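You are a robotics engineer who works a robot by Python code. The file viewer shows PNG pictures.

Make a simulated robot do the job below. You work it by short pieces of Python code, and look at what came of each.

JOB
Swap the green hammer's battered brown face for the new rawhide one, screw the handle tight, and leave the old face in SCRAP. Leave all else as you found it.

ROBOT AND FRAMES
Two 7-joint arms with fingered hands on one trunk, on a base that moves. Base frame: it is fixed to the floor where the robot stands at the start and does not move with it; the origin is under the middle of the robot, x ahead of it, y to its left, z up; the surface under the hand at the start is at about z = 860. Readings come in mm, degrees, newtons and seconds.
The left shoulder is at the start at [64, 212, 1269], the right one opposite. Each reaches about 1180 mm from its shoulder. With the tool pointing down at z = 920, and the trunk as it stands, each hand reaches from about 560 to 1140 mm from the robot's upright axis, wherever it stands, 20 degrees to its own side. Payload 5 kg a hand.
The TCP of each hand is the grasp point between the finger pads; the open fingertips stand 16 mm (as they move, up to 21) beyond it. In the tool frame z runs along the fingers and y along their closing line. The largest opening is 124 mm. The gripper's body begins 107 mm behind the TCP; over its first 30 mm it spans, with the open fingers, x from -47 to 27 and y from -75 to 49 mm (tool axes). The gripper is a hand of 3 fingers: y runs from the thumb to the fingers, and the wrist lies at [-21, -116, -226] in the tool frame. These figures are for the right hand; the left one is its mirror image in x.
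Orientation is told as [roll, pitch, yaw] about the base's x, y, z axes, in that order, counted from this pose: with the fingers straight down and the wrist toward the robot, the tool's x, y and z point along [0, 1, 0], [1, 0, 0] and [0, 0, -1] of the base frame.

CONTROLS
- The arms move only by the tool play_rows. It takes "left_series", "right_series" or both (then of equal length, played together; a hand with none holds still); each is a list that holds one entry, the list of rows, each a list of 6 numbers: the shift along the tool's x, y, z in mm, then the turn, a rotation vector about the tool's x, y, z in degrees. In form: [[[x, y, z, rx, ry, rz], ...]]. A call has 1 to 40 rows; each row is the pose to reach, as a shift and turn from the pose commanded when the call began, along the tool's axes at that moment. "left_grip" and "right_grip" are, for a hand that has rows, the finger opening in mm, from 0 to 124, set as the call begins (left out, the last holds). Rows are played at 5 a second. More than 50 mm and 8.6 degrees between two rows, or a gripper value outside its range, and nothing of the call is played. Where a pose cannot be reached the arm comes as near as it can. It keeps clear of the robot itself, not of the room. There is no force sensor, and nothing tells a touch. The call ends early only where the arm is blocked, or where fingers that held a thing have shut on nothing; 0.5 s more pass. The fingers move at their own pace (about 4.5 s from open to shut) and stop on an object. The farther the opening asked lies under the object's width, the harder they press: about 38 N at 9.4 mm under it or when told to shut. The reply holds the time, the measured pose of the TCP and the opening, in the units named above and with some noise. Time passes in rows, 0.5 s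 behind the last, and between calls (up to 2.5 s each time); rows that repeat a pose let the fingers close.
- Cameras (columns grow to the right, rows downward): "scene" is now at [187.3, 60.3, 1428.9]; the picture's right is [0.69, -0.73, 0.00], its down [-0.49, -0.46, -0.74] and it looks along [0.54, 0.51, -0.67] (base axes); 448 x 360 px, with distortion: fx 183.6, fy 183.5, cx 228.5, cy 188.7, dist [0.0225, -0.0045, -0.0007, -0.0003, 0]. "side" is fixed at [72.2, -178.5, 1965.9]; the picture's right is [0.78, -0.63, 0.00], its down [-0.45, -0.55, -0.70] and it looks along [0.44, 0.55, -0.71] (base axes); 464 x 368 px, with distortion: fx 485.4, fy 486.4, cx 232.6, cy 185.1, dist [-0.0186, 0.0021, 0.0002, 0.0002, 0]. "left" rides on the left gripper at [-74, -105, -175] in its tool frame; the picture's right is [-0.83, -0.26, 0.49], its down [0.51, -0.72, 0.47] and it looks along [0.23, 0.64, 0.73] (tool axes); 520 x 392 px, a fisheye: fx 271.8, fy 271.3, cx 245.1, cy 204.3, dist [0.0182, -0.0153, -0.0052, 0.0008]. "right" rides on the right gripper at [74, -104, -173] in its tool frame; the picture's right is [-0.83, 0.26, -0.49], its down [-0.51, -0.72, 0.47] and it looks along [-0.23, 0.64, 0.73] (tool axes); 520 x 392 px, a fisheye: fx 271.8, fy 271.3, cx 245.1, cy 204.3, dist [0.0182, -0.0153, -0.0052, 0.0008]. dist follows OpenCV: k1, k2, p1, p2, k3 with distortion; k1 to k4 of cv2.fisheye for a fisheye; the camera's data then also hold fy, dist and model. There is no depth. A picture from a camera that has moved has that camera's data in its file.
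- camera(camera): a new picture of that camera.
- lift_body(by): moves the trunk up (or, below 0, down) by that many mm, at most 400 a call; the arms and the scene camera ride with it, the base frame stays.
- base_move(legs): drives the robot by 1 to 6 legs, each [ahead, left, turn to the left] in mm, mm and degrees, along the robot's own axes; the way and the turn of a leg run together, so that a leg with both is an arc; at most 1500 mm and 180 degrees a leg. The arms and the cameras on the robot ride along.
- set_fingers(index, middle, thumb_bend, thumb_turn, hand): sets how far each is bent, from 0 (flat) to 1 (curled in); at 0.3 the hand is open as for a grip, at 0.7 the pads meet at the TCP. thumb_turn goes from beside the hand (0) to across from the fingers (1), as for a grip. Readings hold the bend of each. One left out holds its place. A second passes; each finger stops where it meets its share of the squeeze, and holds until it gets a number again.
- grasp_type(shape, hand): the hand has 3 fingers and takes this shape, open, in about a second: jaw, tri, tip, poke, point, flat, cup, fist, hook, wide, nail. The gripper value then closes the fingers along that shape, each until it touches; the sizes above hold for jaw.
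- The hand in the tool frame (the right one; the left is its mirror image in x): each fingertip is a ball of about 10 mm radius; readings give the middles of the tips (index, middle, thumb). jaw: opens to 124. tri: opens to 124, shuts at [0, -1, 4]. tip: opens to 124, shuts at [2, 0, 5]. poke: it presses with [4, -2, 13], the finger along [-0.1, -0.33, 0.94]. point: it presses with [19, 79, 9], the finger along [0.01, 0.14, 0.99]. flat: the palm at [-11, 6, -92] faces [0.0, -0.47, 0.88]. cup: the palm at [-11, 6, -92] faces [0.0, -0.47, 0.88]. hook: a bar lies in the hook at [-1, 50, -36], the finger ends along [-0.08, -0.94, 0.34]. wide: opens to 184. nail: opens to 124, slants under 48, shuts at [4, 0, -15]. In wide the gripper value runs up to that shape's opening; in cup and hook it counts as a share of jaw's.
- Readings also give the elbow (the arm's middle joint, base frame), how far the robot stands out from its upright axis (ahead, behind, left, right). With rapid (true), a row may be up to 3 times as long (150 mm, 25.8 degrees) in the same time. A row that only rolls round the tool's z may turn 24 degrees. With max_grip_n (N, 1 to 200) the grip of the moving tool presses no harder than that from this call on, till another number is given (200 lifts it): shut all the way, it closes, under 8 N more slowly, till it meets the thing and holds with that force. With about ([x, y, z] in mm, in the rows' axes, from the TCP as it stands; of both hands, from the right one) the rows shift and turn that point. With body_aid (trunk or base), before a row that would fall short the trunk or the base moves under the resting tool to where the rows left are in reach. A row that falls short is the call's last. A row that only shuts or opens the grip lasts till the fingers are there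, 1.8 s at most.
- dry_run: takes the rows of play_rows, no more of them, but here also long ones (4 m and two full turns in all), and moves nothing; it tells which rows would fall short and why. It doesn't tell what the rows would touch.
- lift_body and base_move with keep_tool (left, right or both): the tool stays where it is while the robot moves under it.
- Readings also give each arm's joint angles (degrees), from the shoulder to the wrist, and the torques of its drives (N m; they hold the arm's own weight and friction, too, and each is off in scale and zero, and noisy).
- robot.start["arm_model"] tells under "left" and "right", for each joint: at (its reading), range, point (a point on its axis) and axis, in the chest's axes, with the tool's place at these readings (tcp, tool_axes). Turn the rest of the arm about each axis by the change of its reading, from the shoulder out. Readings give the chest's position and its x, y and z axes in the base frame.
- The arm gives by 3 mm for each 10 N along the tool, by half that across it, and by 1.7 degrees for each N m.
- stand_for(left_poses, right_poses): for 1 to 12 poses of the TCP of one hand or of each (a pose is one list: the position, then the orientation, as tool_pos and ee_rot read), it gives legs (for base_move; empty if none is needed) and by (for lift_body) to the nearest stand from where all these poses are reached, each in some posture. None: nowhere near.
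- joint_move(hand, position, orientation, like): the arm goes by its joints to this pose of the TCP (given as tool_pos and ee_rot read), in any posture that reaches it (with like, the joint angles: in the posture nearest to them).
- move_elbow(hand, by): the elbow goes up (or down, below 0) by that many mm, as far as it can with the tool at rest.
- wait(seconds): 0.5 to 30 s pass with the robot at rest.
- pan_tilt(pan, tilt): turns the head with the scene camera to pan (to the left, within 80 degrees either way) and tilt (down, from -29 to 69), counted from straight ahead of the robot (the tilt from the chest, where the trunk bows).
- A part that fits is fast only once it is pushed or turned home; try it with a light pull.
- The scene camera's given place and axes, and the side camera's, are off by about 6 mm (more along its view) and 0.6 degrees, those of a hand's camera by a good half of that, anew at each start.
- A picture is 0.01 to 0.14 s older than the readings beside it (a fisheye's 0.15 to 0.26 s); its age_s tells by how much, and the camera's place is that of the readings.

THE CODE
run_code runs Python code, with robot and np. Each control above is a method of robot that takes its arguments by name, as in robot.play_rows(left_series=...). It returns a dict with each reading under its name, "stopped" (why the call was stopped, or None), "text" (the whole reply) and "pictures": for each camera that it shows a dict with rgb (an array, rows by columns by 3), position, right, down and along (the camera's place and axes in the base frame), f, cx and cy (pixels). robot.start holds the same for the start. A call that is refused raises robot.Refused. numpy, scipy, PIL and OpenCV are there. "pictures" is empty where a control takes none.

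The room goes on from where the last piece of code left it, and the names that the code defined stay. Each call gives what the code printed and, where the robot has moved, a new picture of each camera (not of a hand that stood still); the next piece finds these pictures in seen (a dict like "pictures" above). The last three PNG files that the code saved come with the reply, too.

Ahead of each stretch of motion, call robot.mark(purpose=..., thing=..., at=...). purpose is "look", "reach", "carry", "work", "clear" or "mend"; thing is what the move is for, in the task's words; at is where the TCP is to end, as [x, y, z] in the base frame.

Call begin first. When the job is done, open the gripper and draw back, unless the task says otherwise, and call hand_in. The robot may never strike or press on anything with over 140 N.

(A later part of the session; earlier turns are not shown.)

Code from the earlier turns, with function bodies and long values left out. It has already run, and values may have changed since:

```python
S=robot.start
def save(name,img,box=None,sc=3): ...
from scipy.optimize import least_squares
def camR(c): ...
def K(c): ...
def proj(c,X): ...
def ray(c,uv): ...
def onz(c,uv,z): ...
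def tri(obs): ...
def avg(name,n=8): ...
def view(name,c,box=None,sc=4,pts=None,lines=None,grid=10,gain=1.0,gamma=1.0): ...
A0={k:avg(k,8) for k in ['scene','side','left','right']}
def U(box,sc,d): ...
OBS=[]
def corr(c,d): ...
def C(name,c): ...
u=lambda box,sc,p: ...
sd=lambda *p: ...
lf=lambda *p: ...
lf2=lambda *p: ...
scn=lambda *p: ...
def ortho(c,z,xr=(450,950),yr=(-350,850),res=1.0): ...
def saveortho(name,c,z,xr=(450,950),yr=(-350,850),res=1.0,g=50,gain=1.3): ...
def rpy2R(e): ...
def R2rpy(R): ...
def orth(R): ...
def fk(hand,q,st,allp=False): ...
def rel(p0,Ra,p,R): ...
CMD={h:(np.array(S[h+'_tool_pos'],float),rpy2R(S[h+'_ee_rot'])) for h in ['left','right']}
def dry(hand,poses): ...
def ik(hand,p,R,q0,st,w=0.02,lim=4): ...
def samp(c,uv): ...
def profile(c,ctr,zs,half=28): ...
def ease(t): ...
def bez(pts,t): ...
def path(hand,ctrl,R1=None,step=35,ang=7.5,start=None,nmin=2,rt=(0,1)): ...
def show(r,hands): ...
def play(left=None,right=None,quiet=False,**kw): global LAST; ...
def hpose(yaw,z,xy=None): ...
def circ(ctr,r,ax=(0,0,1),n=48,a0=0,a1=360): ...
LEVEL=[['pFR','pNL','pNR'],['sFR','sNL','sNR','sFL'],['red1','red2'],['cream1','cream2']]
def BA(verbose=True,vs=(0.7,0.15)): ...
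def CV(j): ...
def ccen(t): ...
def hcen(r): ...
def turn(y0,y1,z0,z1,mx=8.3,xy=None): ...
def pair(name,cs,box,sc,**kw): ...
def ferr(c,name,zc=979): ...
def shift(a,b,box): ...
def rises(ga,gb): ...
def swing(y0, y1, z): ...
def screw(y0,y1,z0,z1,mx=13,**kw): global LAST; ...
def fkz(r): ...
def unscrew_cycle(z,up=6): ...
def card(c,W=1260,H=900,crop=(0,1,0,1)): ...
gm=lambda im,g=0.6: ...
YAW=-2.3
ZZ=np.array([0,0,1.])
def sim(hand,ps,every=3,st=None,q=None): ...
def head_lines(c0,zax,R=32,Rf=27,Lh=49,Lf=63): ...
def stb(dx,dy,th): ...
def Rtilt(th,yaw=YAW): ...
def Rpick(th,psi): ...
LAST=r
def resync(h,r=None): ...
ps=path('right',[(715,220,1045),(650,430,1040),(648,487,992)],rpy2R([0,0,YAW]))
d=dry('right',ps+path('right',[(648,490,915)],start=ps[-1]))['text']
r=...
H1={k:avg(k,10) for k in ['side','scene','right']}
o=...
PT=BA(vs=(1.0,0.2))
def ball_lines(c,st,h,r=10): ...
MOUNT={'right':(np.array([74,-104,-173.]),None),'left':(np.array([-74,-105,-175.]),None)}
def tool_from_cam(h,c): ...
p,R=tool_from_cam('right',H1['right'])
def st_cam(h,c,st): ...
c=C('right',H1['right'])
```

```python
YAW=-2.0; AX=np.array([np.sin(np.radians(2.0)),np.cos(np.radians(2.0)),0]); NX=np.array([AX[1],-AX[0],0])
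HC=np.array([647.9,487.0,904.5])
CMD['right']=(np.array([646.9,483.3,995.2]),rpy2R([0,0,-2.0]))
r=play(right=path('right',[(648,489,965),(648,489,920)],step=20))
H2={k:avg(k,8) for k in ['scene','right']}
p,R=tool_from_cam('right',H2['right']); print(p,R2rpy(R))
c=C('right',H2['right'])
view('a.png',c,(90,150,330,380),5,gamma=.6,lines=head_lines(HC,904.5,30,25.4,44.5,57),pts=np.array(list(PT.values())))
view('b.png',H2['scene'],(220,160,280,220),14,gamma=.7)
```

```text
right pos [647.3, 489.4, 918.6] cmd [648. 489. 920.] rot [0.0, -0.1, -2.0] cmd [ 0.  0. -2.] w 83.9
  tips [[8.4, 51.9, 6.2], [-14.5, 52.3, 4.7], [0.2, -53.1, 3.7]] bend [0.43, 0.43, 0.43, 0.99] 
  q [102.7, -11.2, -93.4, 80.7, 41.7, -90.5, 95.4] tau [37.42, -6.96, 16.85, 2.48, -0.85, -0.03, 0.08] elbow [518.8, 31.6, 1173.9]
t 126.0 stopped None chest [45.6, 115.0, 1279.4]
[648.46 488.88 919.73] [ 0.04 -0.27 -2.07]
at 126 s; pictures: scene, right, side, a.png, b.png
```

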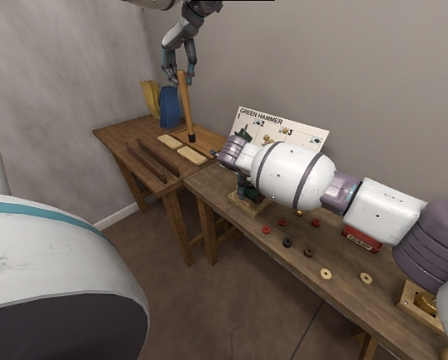

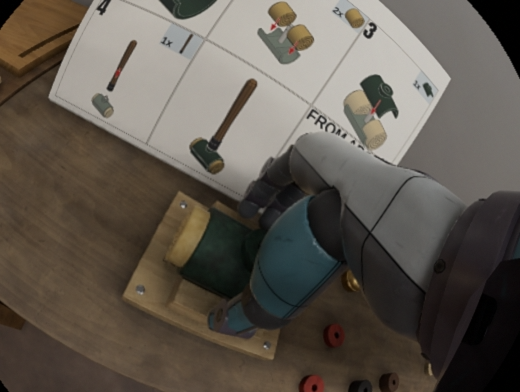

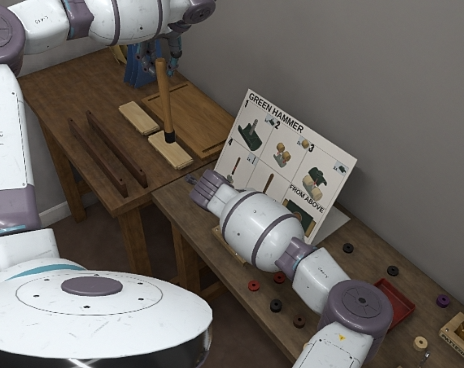

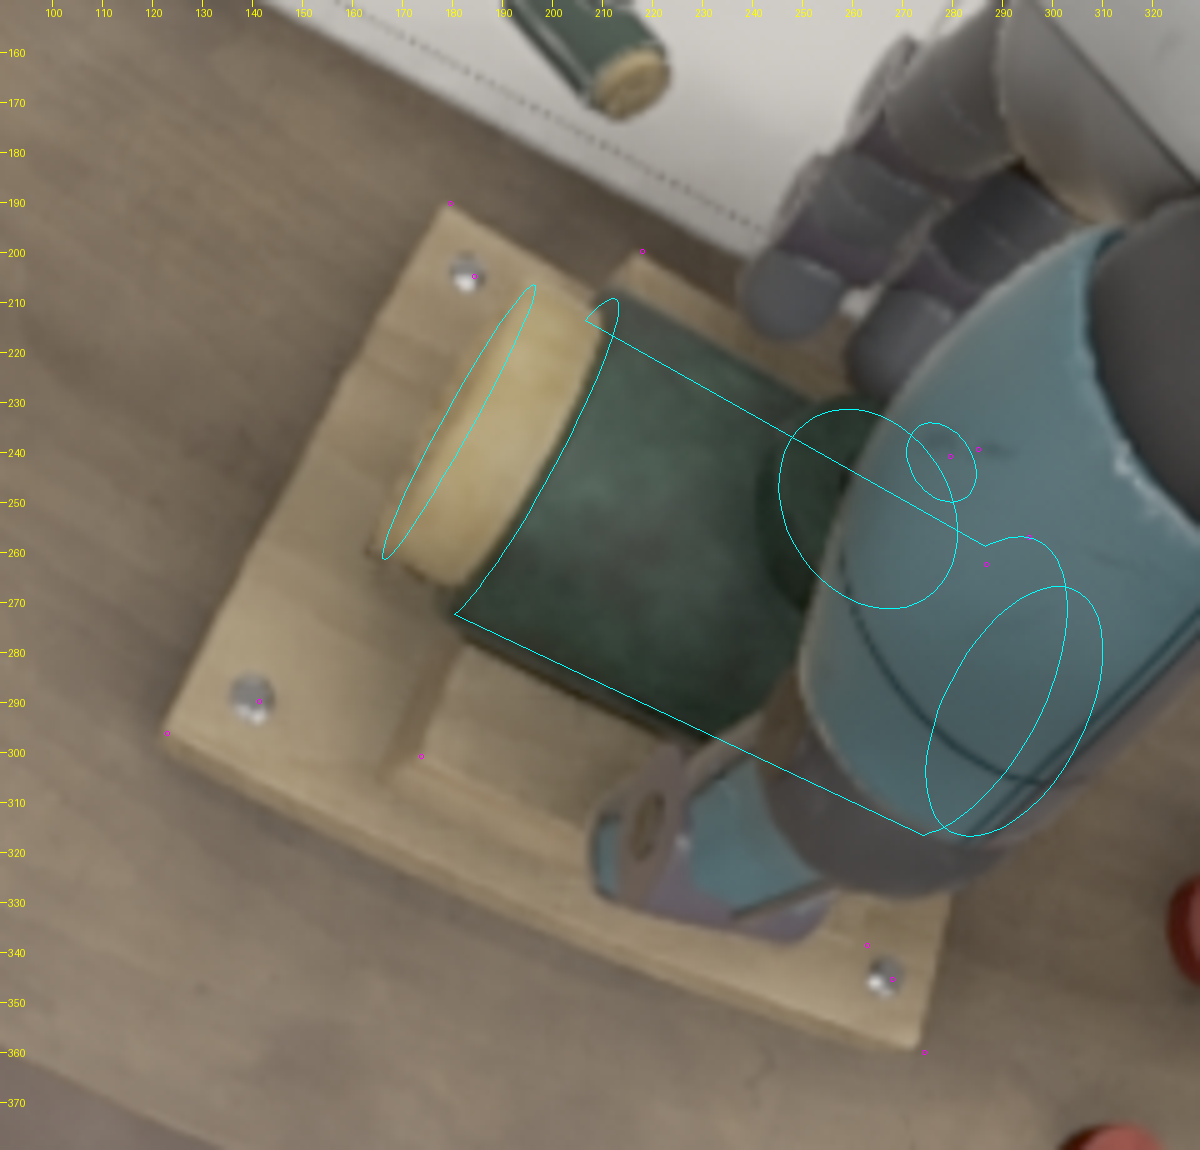

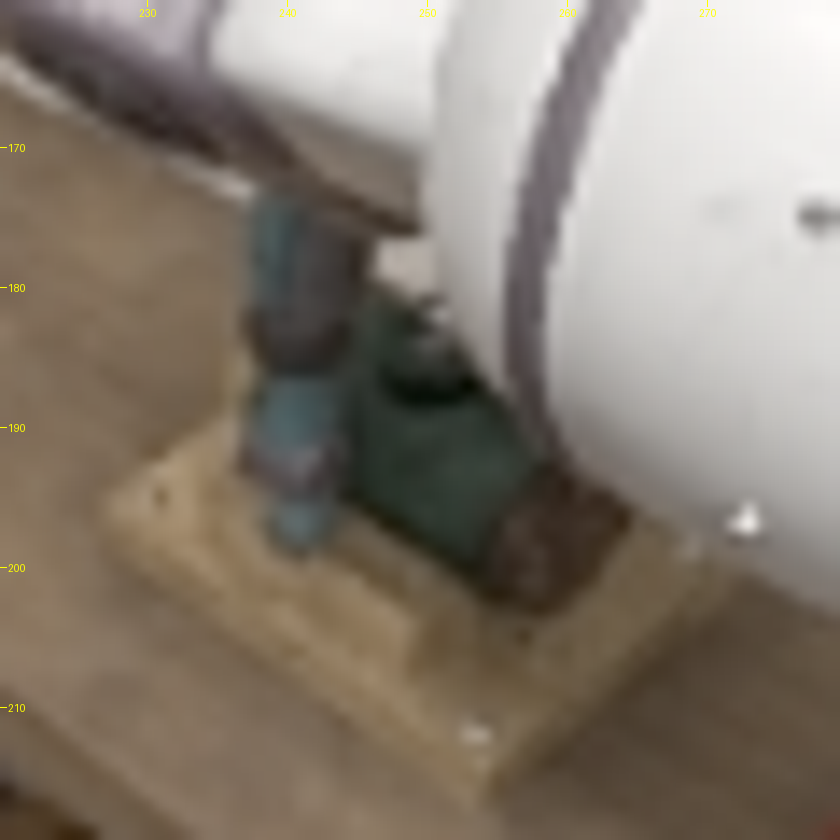

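```python
r=play(right=[(np.array([648,489,918.5]),CMD['right'][1])]*7,right_grip=0,max_grip_n=25)
H3={k:avg(k,8) for k in ['scene','right']}; ST_H3=dict(LAST); CAP_POSE=CMD['right']
p,R=tool_from_cam('right',H3['right']); print(p,R2rpy(R))
pair('a.png',[H2['right'],H3['right']],(120,170,300,370),4,gamma=.6)
```

```text
right pos [648.3, 490.1, 919.6] cmd [648.  489.  918.5] rot [0.1, -0.4, -2.2] cmd [ 0.  0. -2.] w 77.6
  tips [[7.9, 47.0, 5.2], [-15.5, 50.3, 5.0], [-0.4, -50.3, 3.9]] bend [0.47, 0.44, 0.45, 0.99] 
  q [102.7, -11.3, -93.4, 80.7, 41.6, -90.6, 95.6] tau [36.05, -8.34, 16.2, 3.08, -0.3, 0.05, -0.05] elbow [518.8, 31.6, 1173.9]
t 127.5 stopped None chest [45.7, 114.9, 1279.3]
[650.35 489.16 921.63] [ 0.02 -0.58 -2.25]
at 128 s; pictures: scene, right, side, a.png
```

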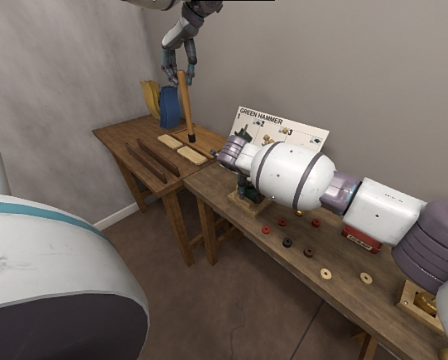

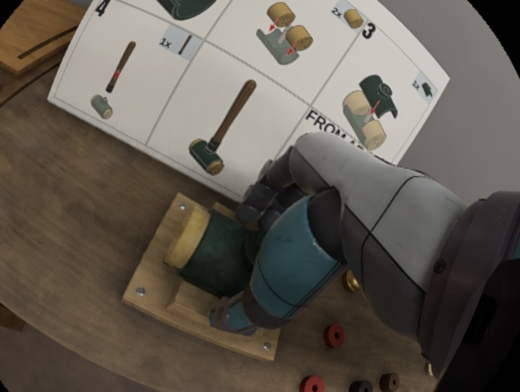

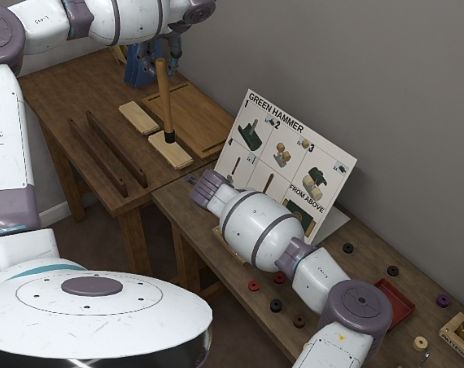

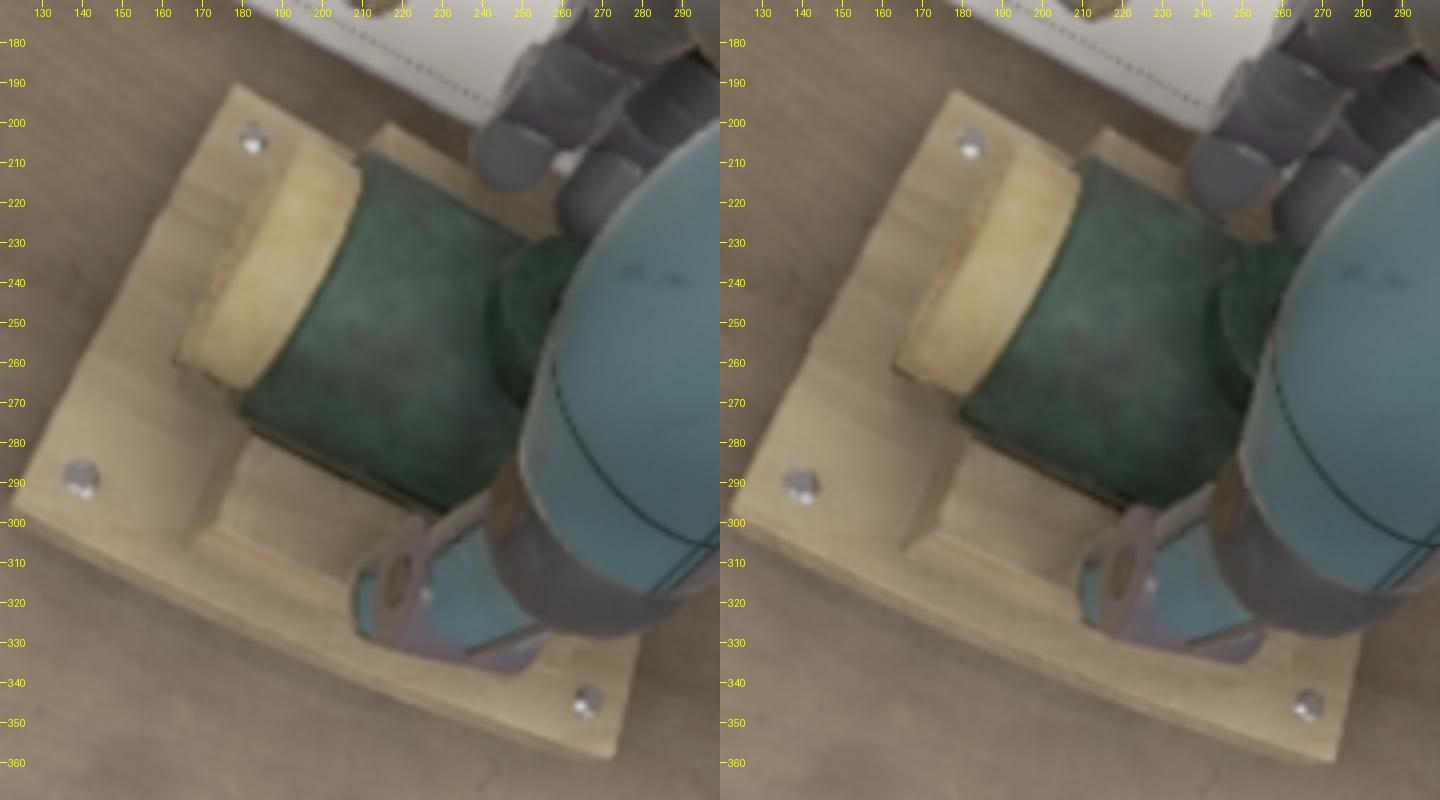

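```python
r=play(right=[(np.array([648,489,921]),CMD['right'][1])]+[(np.array([648,489,923]),CMD['right'][1])]*6,right_grip=0,max_grip_n=25)
H3={k:avg(k,8) for k in ['scene','right']}; ST_H3=dict(LAST); CAP_POSE=CMD['right']
p,R=tool_from_cam('right',H3['right']); print(p,R2rpy(R))
pair('a.png',[H2['right'],H3['right']],(120,170,300,370),4,gamma=.6)
```

```text
right pos [648.3, 489.8, 919.8] cmd [648. 489. 923.] rot [0.0, -0.3, -2.1] cmd [ 0.  0. -2.] w 77.6
  tips [[8.2, 45.5, 5.7], [-15.4, 49.9, 5.0], [-0.4, -50.3, 3.9]] bend [0.47, 0.44, 0.45, 0.99] 
  q [102.7, -11.2, -93.3, 80.9, 41.5, -90.7, 95.6] tau [41.86, -8.01, 21.04, 3.46, -1.56, -0.22, 0.05] elbow [515.3, 30.6, 1174.1]
t 129.0 stopped None chest [46.6, 115.7, 1279.2]
[650.34 488.83 921.69] [-0.02 -0.53 -2.15]
at 129 s; pictures: scene, side, a.png
```

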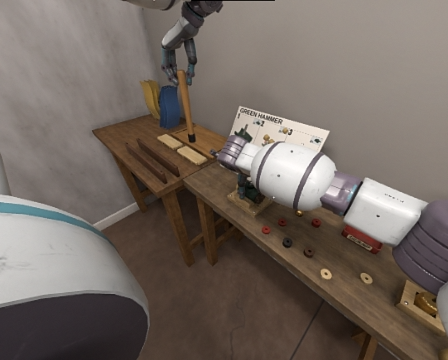

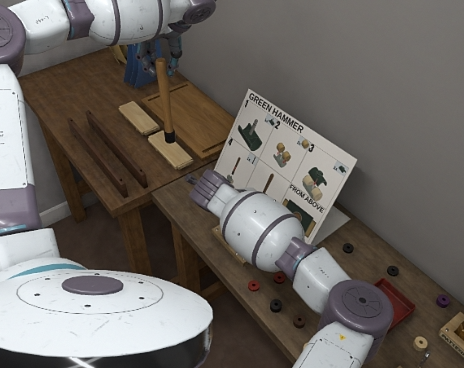

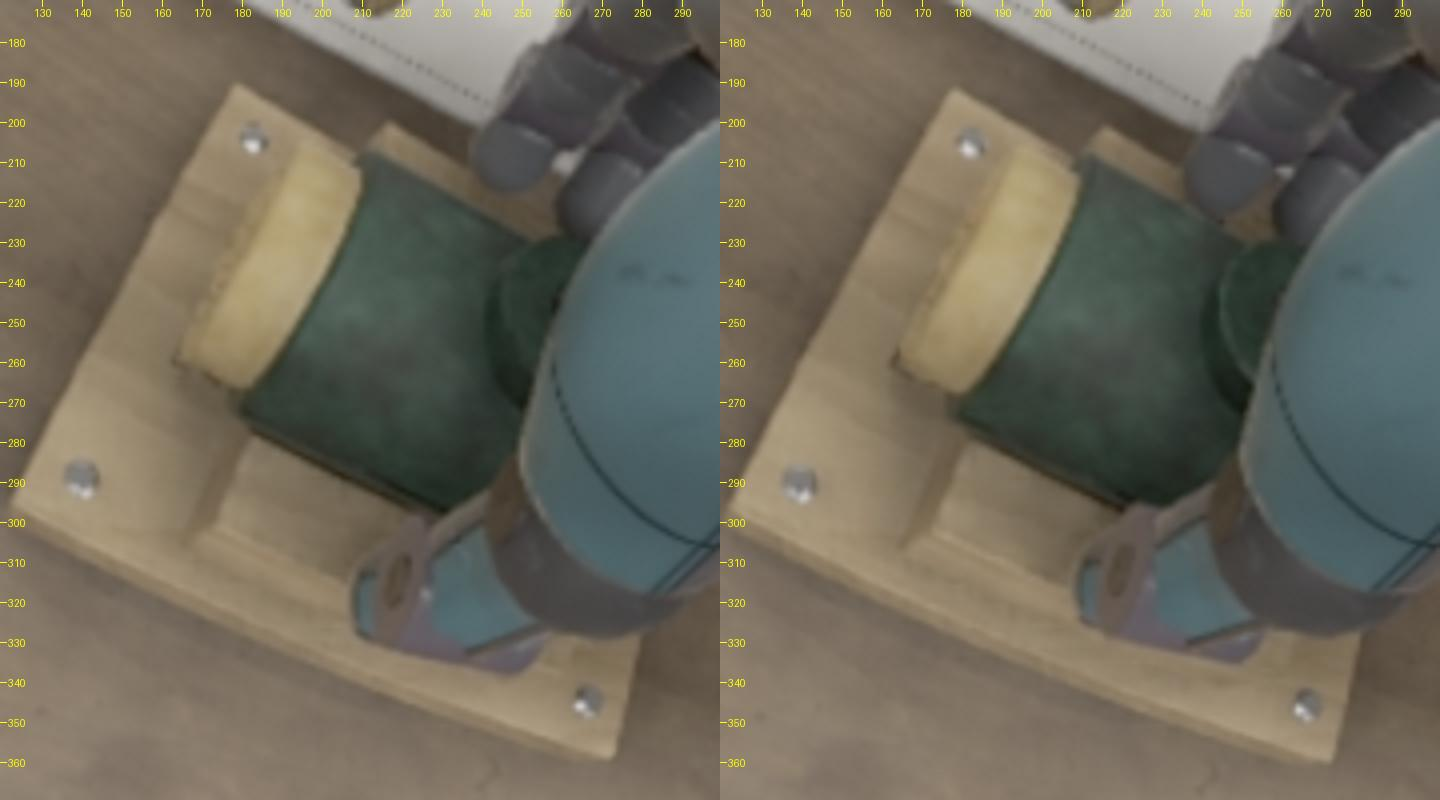

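```python
robot.mark(purpose='mend',thing="upper half of the green hammer's head",at=[648,489,924])
Rv=CMD['right'][1]
r=play(right=[CMD['right']],right_grip=84)
r=play(right=[(np.array([648,489,925.5]),Rv)],quiet=True)
r=play(right=[CMD['right']],right_grip=65)
g=avg('right',8); p,R=tool_from_cam('right',g); print(p,R2rpy(R))
pair('a.png',[H2['right'],g],(120,170,300,370),4,gamma=.6)
```

```text
right pos [649.1, 488.3, 921.5] cmd [648. 489. 923.] rot [0.1, -0.1, -2.0] cmd [ 0.  0. -2.] w 86.0
  tips [[8.9, 52.0, 5.4], [-15.3, 51.6, 4.5], [0.3, -52.5, 4.3]] bend [0.43, 0.43, 0.42, 0.99] 
  q [102.8, -11.1, -93.1, 80.9, 41.8, -90.7, 95.3] tau [39.96, -7.12, 19.47, 3.32, -1.22, 0.1, 0.09] elbow [515.3, 30.6, 1174.1]
t 130.1 stopped None chest [46.2, 115.4, 1279.3]
right pos [649.0, 489.3, 924.5] cmd [648.  489.  925.5] rot [0.1, -0.1, -2.0] cmd [ 0.  0. -2.] w 64.2
  tips [[9.8, 40.8, 4.1], [-15.1, 41.8, 4.9], [-0.7, -43.8, 4.2]] bend [0.49, 0.49, 0.49, 1.0] 
  q [102.9, -11.1, -92.9, 81.0, 41.9, -90.8, 95.2] tau [41.05, -6.94, 19.6, 3.63, -1.38, 0.09, 0.12] elbow [518.6, 28.6, 1175.8]
t 132.1 stopped None chest [46.3, 115.2, 1279.3]
[649.67 488.52 925.88] [ 0.08 -0.16 -2.13]
at 132 s; pictures: scene, right, side, a.png
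```

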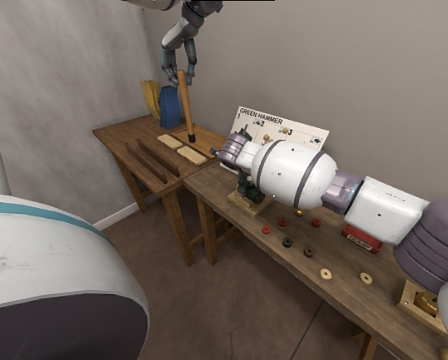

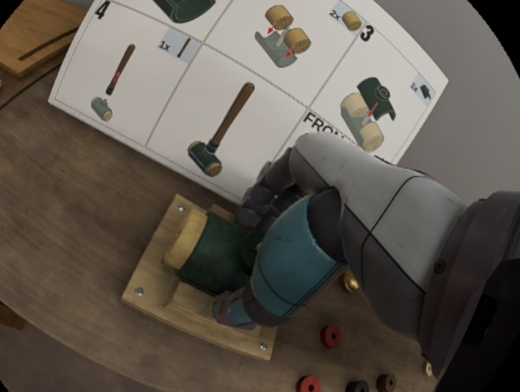

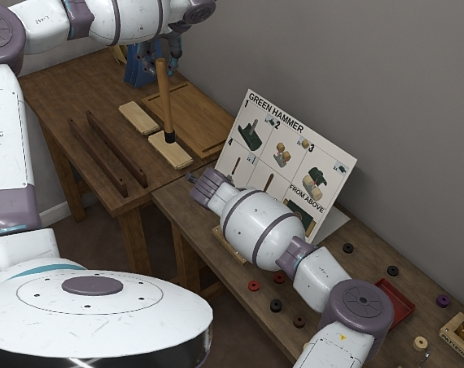

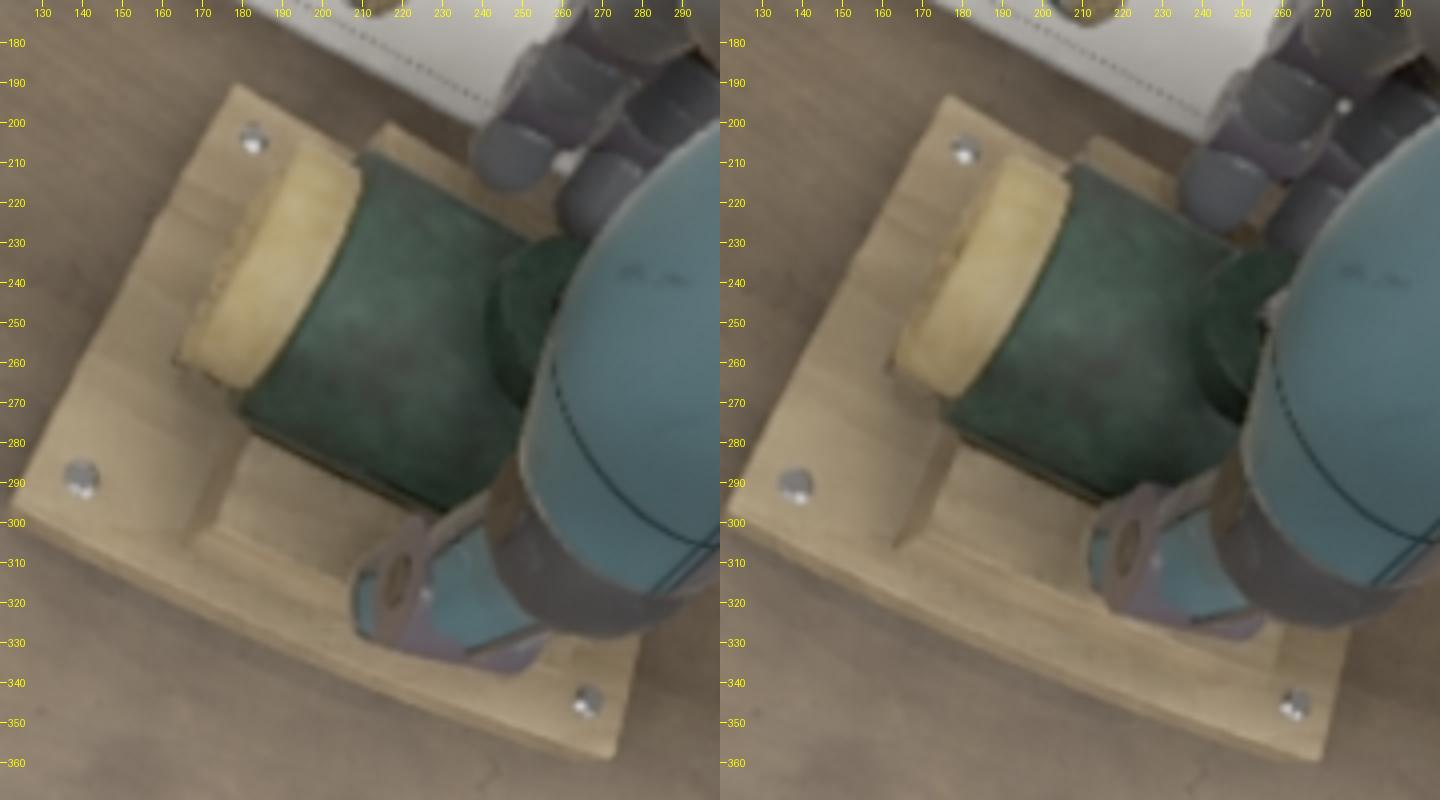

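```python
robot.mark(purpose='reach',thing="upper half of the green hammer's head",at=[648,489,922])
r=play(right=[(np.array([648,489,922]),Rv)])
r=play(right=[CMD['right']],right_grip=0,max_grip_n=25)
H3={k:avg(k,8) for k in ['scene','right']}; ST_H3=dict(LAST); CAP_POSE=CMD['right']
p,R=tool_from_cam('right',H3['right']); print(p,R2rpy(R))
pair('a.png',[H2['right'],H3['right']],(120,170,300,370),4,gamma=.6)
```

```text
right pos [648.2, 489.0, 921.3] cmd [648. 489. 922.] rot [0.1, -0.2, -2.0] cmd [ 0.  0. -2.] w 64.6
  tips [[9.5, 41.6, 5.3], [-15.1, 41.8, 4.9], [-0.7, -43.8, 4.2]] bend [0.49, 0.49, 0.49, 1.0] 
  q [102.7, -11.2, -93.0, 80.8, 41.7, -90.7, 95.2] tau [38.94, -7.41, 18.42, 3.0, -1.2, -0.04, 0.1] elbow [517.7, 30.6, 1170.9]
t 132.5 stopped None chest [45.9, 115.2, 1279.3]
right pos [648.2, 489.1, 921.4] cmd [648. 489. 922.] rot [0.2, -0.2, -2.0] cmd [ 0.  0. -2.] w 51.3
  tips [[8.9, 33.0, 4.9], [-15.3, 33.7, 4.9], [0.3, -40.1, 2.7]] bend [0.55, 0.54, 0.54, 1.0] 
  q [102.7, -11.2, -93.0, 80.8, 41.7, -90.7, 95.2] tau [38.71, -8.22, 17.39, 3.55, -0.55, 0.13, 0.24] elbow [517.7, 30.6, 1170.9]
t 134.1 stopped None chest [45.9, 115.1, 1279.3]
[649.62 488.03 923.31] [ 0.12 -0.09 -2.08]
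at 134 s; pictures: scene, right, side, a.png
```

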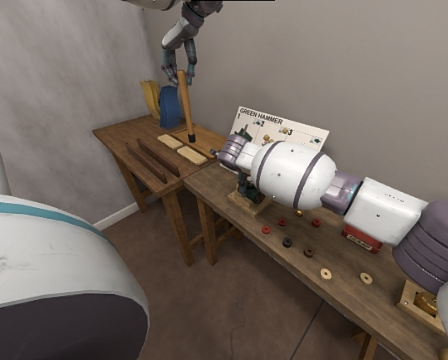

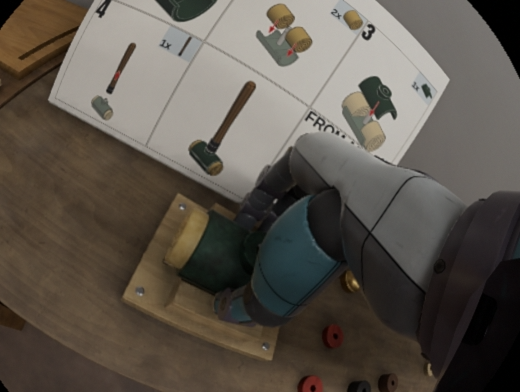

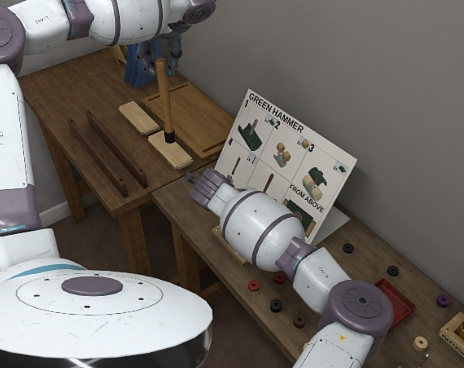

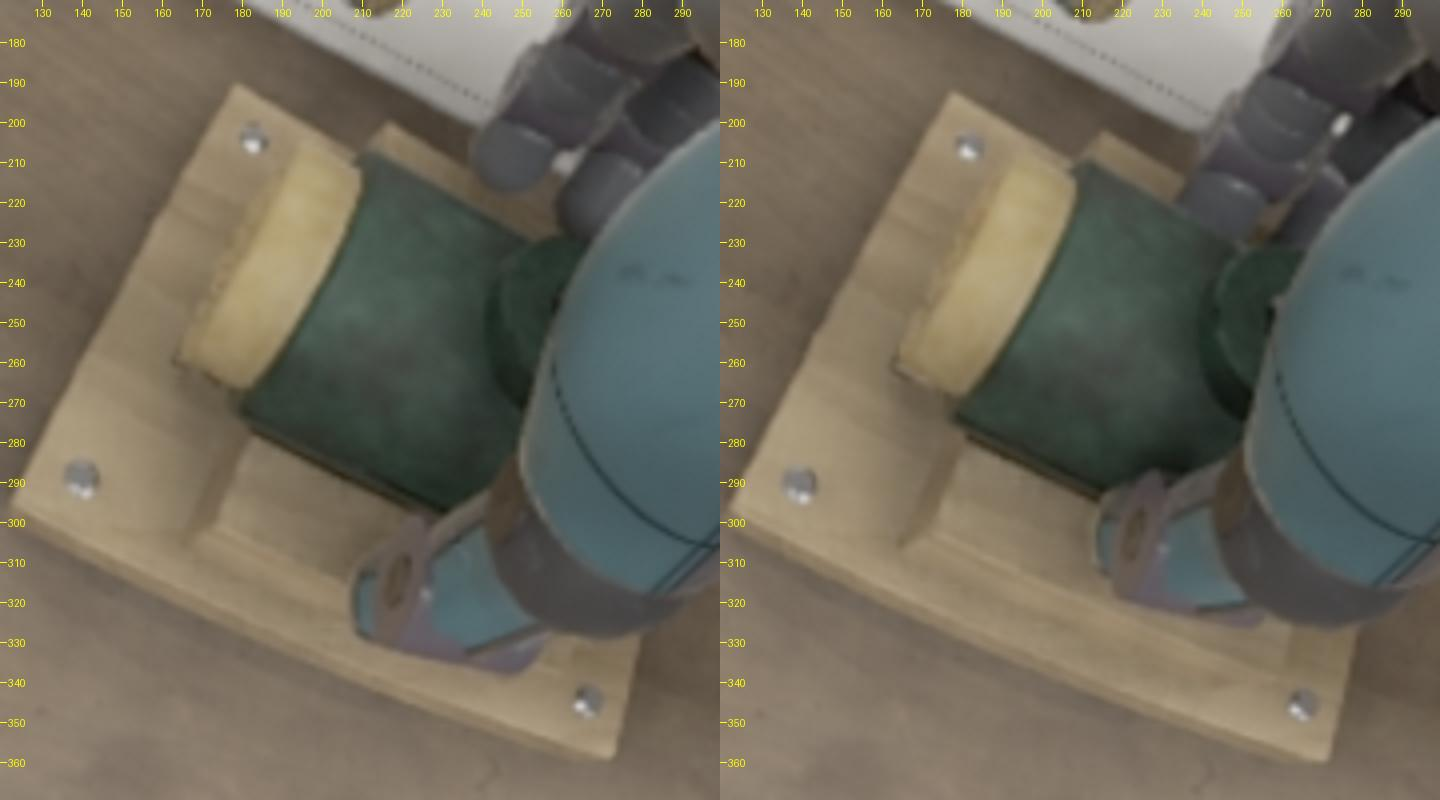

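```python
robot.mark(purpose='carry',thing="upper half of the green hammer's head",at=[657,135,880])
r=play(right=[(np.array([648,489,z]),Rv) for z in (925,930,936,943,951,960,968,973)])
H4={k:avg(k,8) for k in ['scene','right']}
pair('a.png',[H3['right'],H4['right']],(120,170,300,370),4,gamma=.6)
view('b.png',H4['scene'],(220,160,280,220),14,gamma=.7)
```

```text
right pos [649.0, 490.6, 970.8] cmd [648. 489. 973.] rot [0.2, -0.1, -2.0] cmd [ 0.  0. -2.] w 23.3
  tips [[7.9, 17.3, 3.6], [-16.0, 19.5, 4.9], [0.6, -22.7, 2.7]] bend [0.66, 0.64, 0.61, 1.0] 
  q [105.5, -11.0, -90.1, 82.2, 44.1, -93.3, 94.0] tau [43.94, -6.12, 21.81, 2.64, -1.37, -0.63, 0.06] elbow [524.0, 30.9, 1198.0]
t 136.2 stopped None chest [46.2, 114.0, 1279.2]
at 136 s; pictures: scene, right, side, a.png, b.png
```

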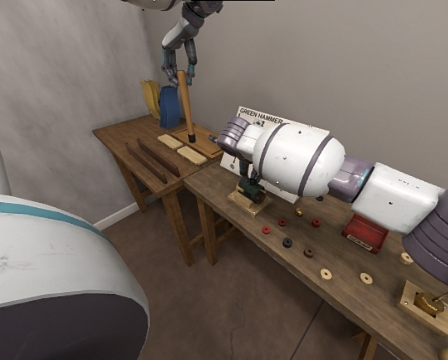

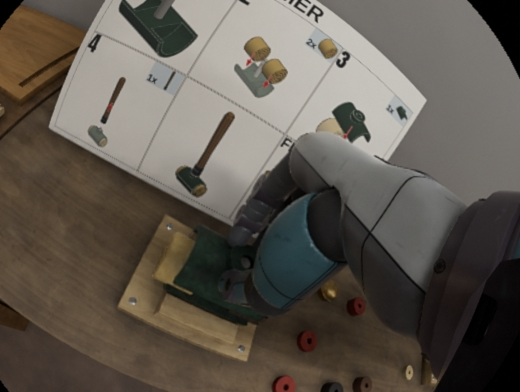

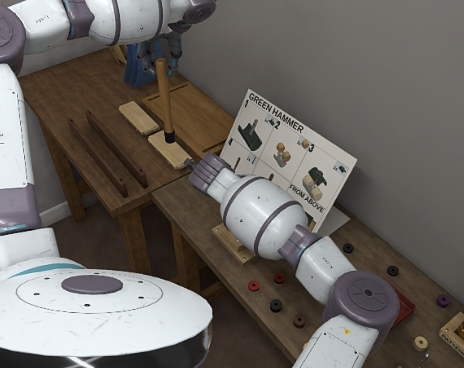

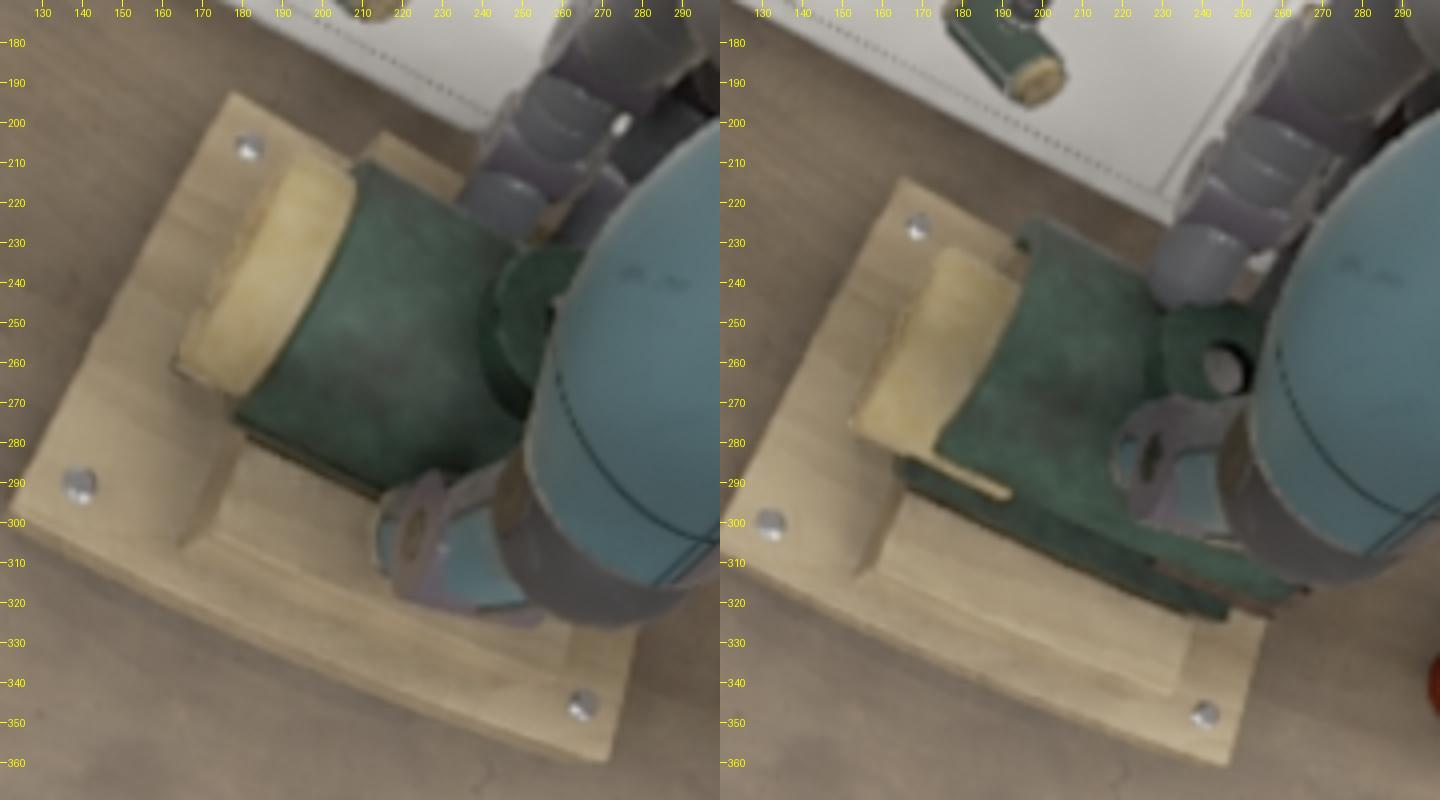

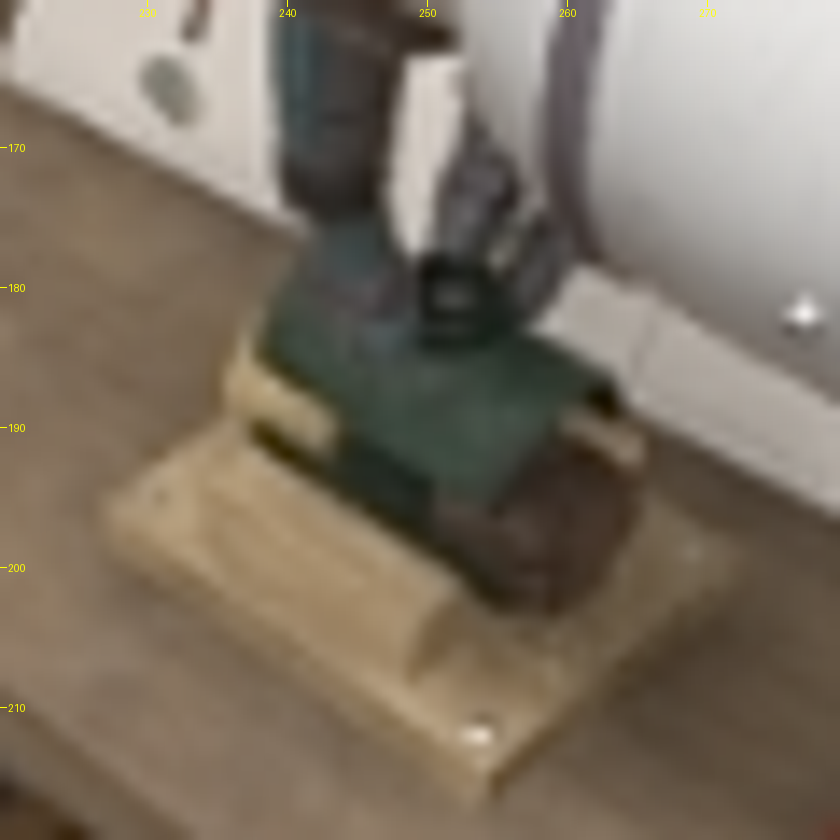

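```python
def cap_lines(c0,dz=0,R=30,Lh=44.5,hb=37):
    c0=np.array(c0)+ZZ*dz; L=[]
    for s in (-Lh,Lh): L.append(circ(c0+AX*s,R,AX,a0=4,a1=176))
    L.append(np.array([L[0][0],L[1][0]])); L.append(np.array([L[0][-1],L[1][-1]]))
    L.append(circ(c0+ZZ*hb,16)); L.append(circ(c0+ZZ*hb,7))
    return L
def pnp(name,c,obs):
    c0=C(name,c); ks=list(obs)
    f=lambda d:np.r_[((proj(corr(c0,d),[PT[k] for k in ks])-np.array([obs[k] for k in ks]))/.3).ravel(),d[:3]/2,d[3:]/.2]
    s=least_squares(f,np.zeros(6)); print('pnp',s.x,'rms',np.sqrt(np.mean(s.fun[:-6]**2))*.3); return corr(c0,s.x)
c=pnp('right',H4['right'],U((120-180,170),4,dict(sFL=(917,226),sNL=(770,524),sNR=(1205,715),pNR=(1228,766),pFL=(902,176),kNR=(1172,694))))
view('a.png',c,(150,200,290,340),8,gamma=.5,lines=cap_lines(HC,23)+[circ(PT['stud'],6)]+ball_lines(c,st_cam('right',H4['right'],LAST),'right'))
view('b.png',c,(150,200,290,340),8,gamma=.5)
print(tool_from_cam('right',H4['right'])[0],ccen(LAST['right_fingertips']))
```

```text
pnp [ 1.39  1.17  0.54 -0.07  0.02  0.15] rms 0.2386965224958995
[649.92 489.93 972.11] (array([-5.82, -0.86]), np.float64(22.763306154668754))
at 136 s; pictures: a.png, b.png
```

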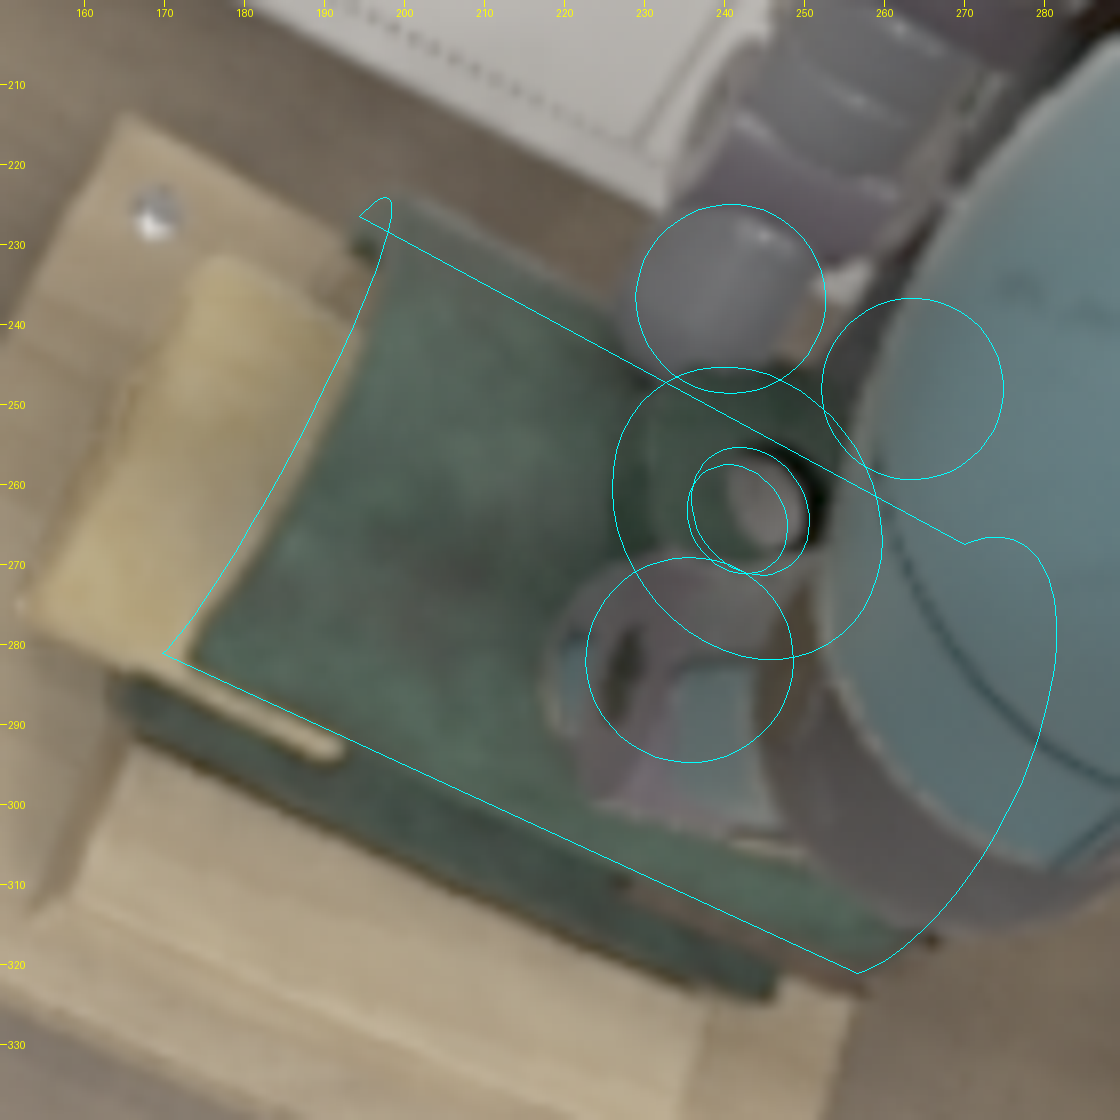

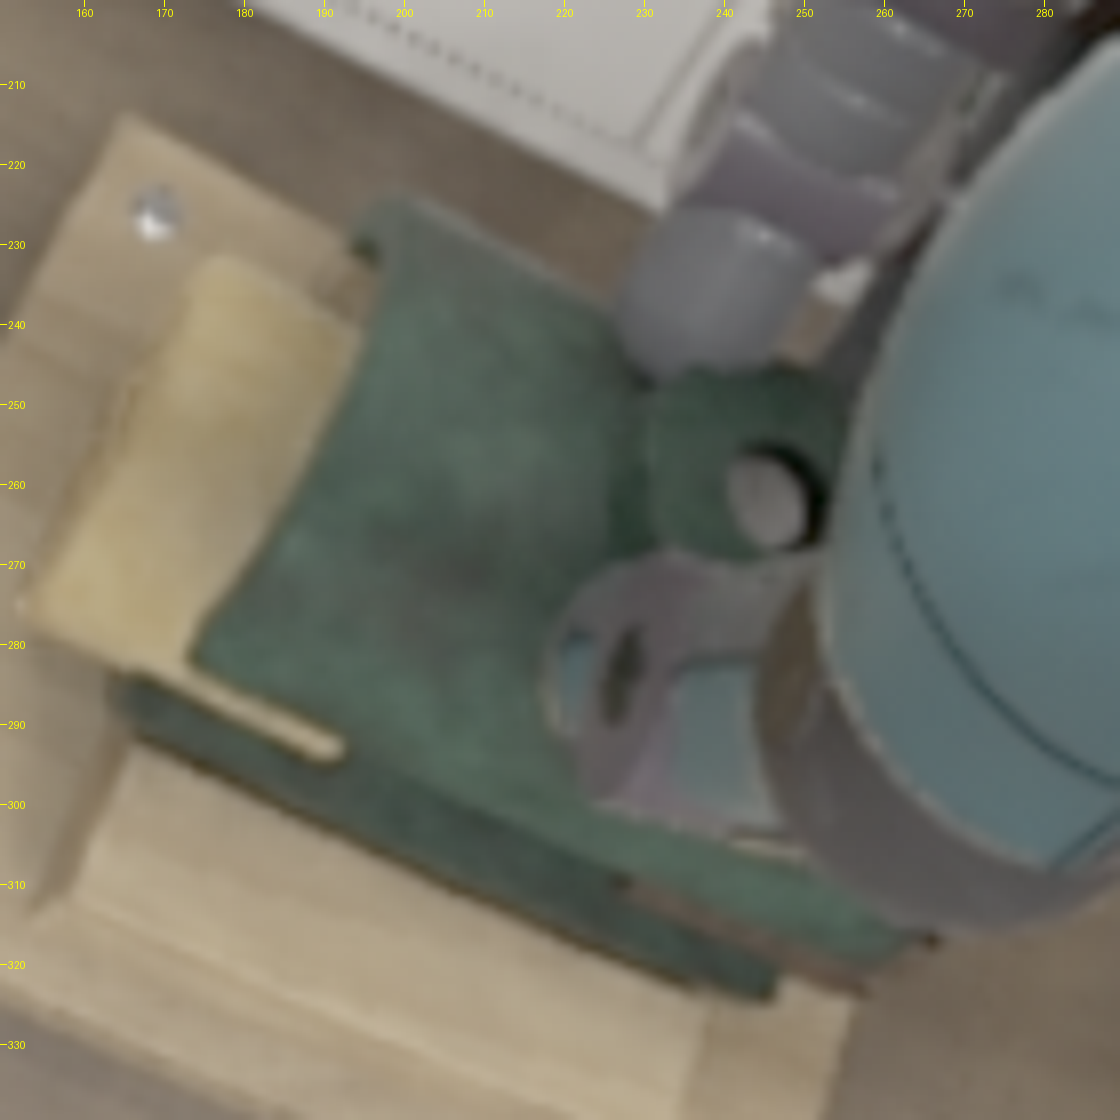

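```python
ST_H4=dict(LAST)
r=play(right=[(np.array([648,489,z]),Rv) for z in (977,984,993,1003,1012,1018)])
H5={k:avg(k,8) for k in ['scene','right']}; ST_H5=dict(LAST)
print(tool_from_cam('right',H5['right'])[0],ccen(LAST['right_fingertips']))
pair('a.png',[H4['right'],H5['right']],(120,190,300,370),4,gamma=.55)
view('b.png',H5['scene'],(220,150,285,220),13,gamma=.7)
```

```text
right pos [648.8, 489.8, 1017.0] cmd [ 648.  489. 1018.] rot [0.2, -0.1, -2.0] cmd [ 0.  0. -2.] w 20.6
  tips [[9.1, 16.2, 5.5], [-16.0, 19.5, 4.9], [-0.5, -25.0, 3.2]] bend [0.67, 0.64, 0.61, 1.0] 
  q [108.3, -11.1, -87.3, 82.8, 46.4, -95.8, 92.7] tau [43.73, -5.11, 21.23, 1.88, -1.88, 0.28, 0.12] elbow [521.2, 30.4, 1221.8]
t 137.8 stopped None chest [46.2, 113.7, 1278.7]
[ 649.94  490.05 1017.49] (array([-6.06, -1.99]), np.float64(23.67515323017084))
at 138 s; pictures: scene, right, side, a.png, b.png
```

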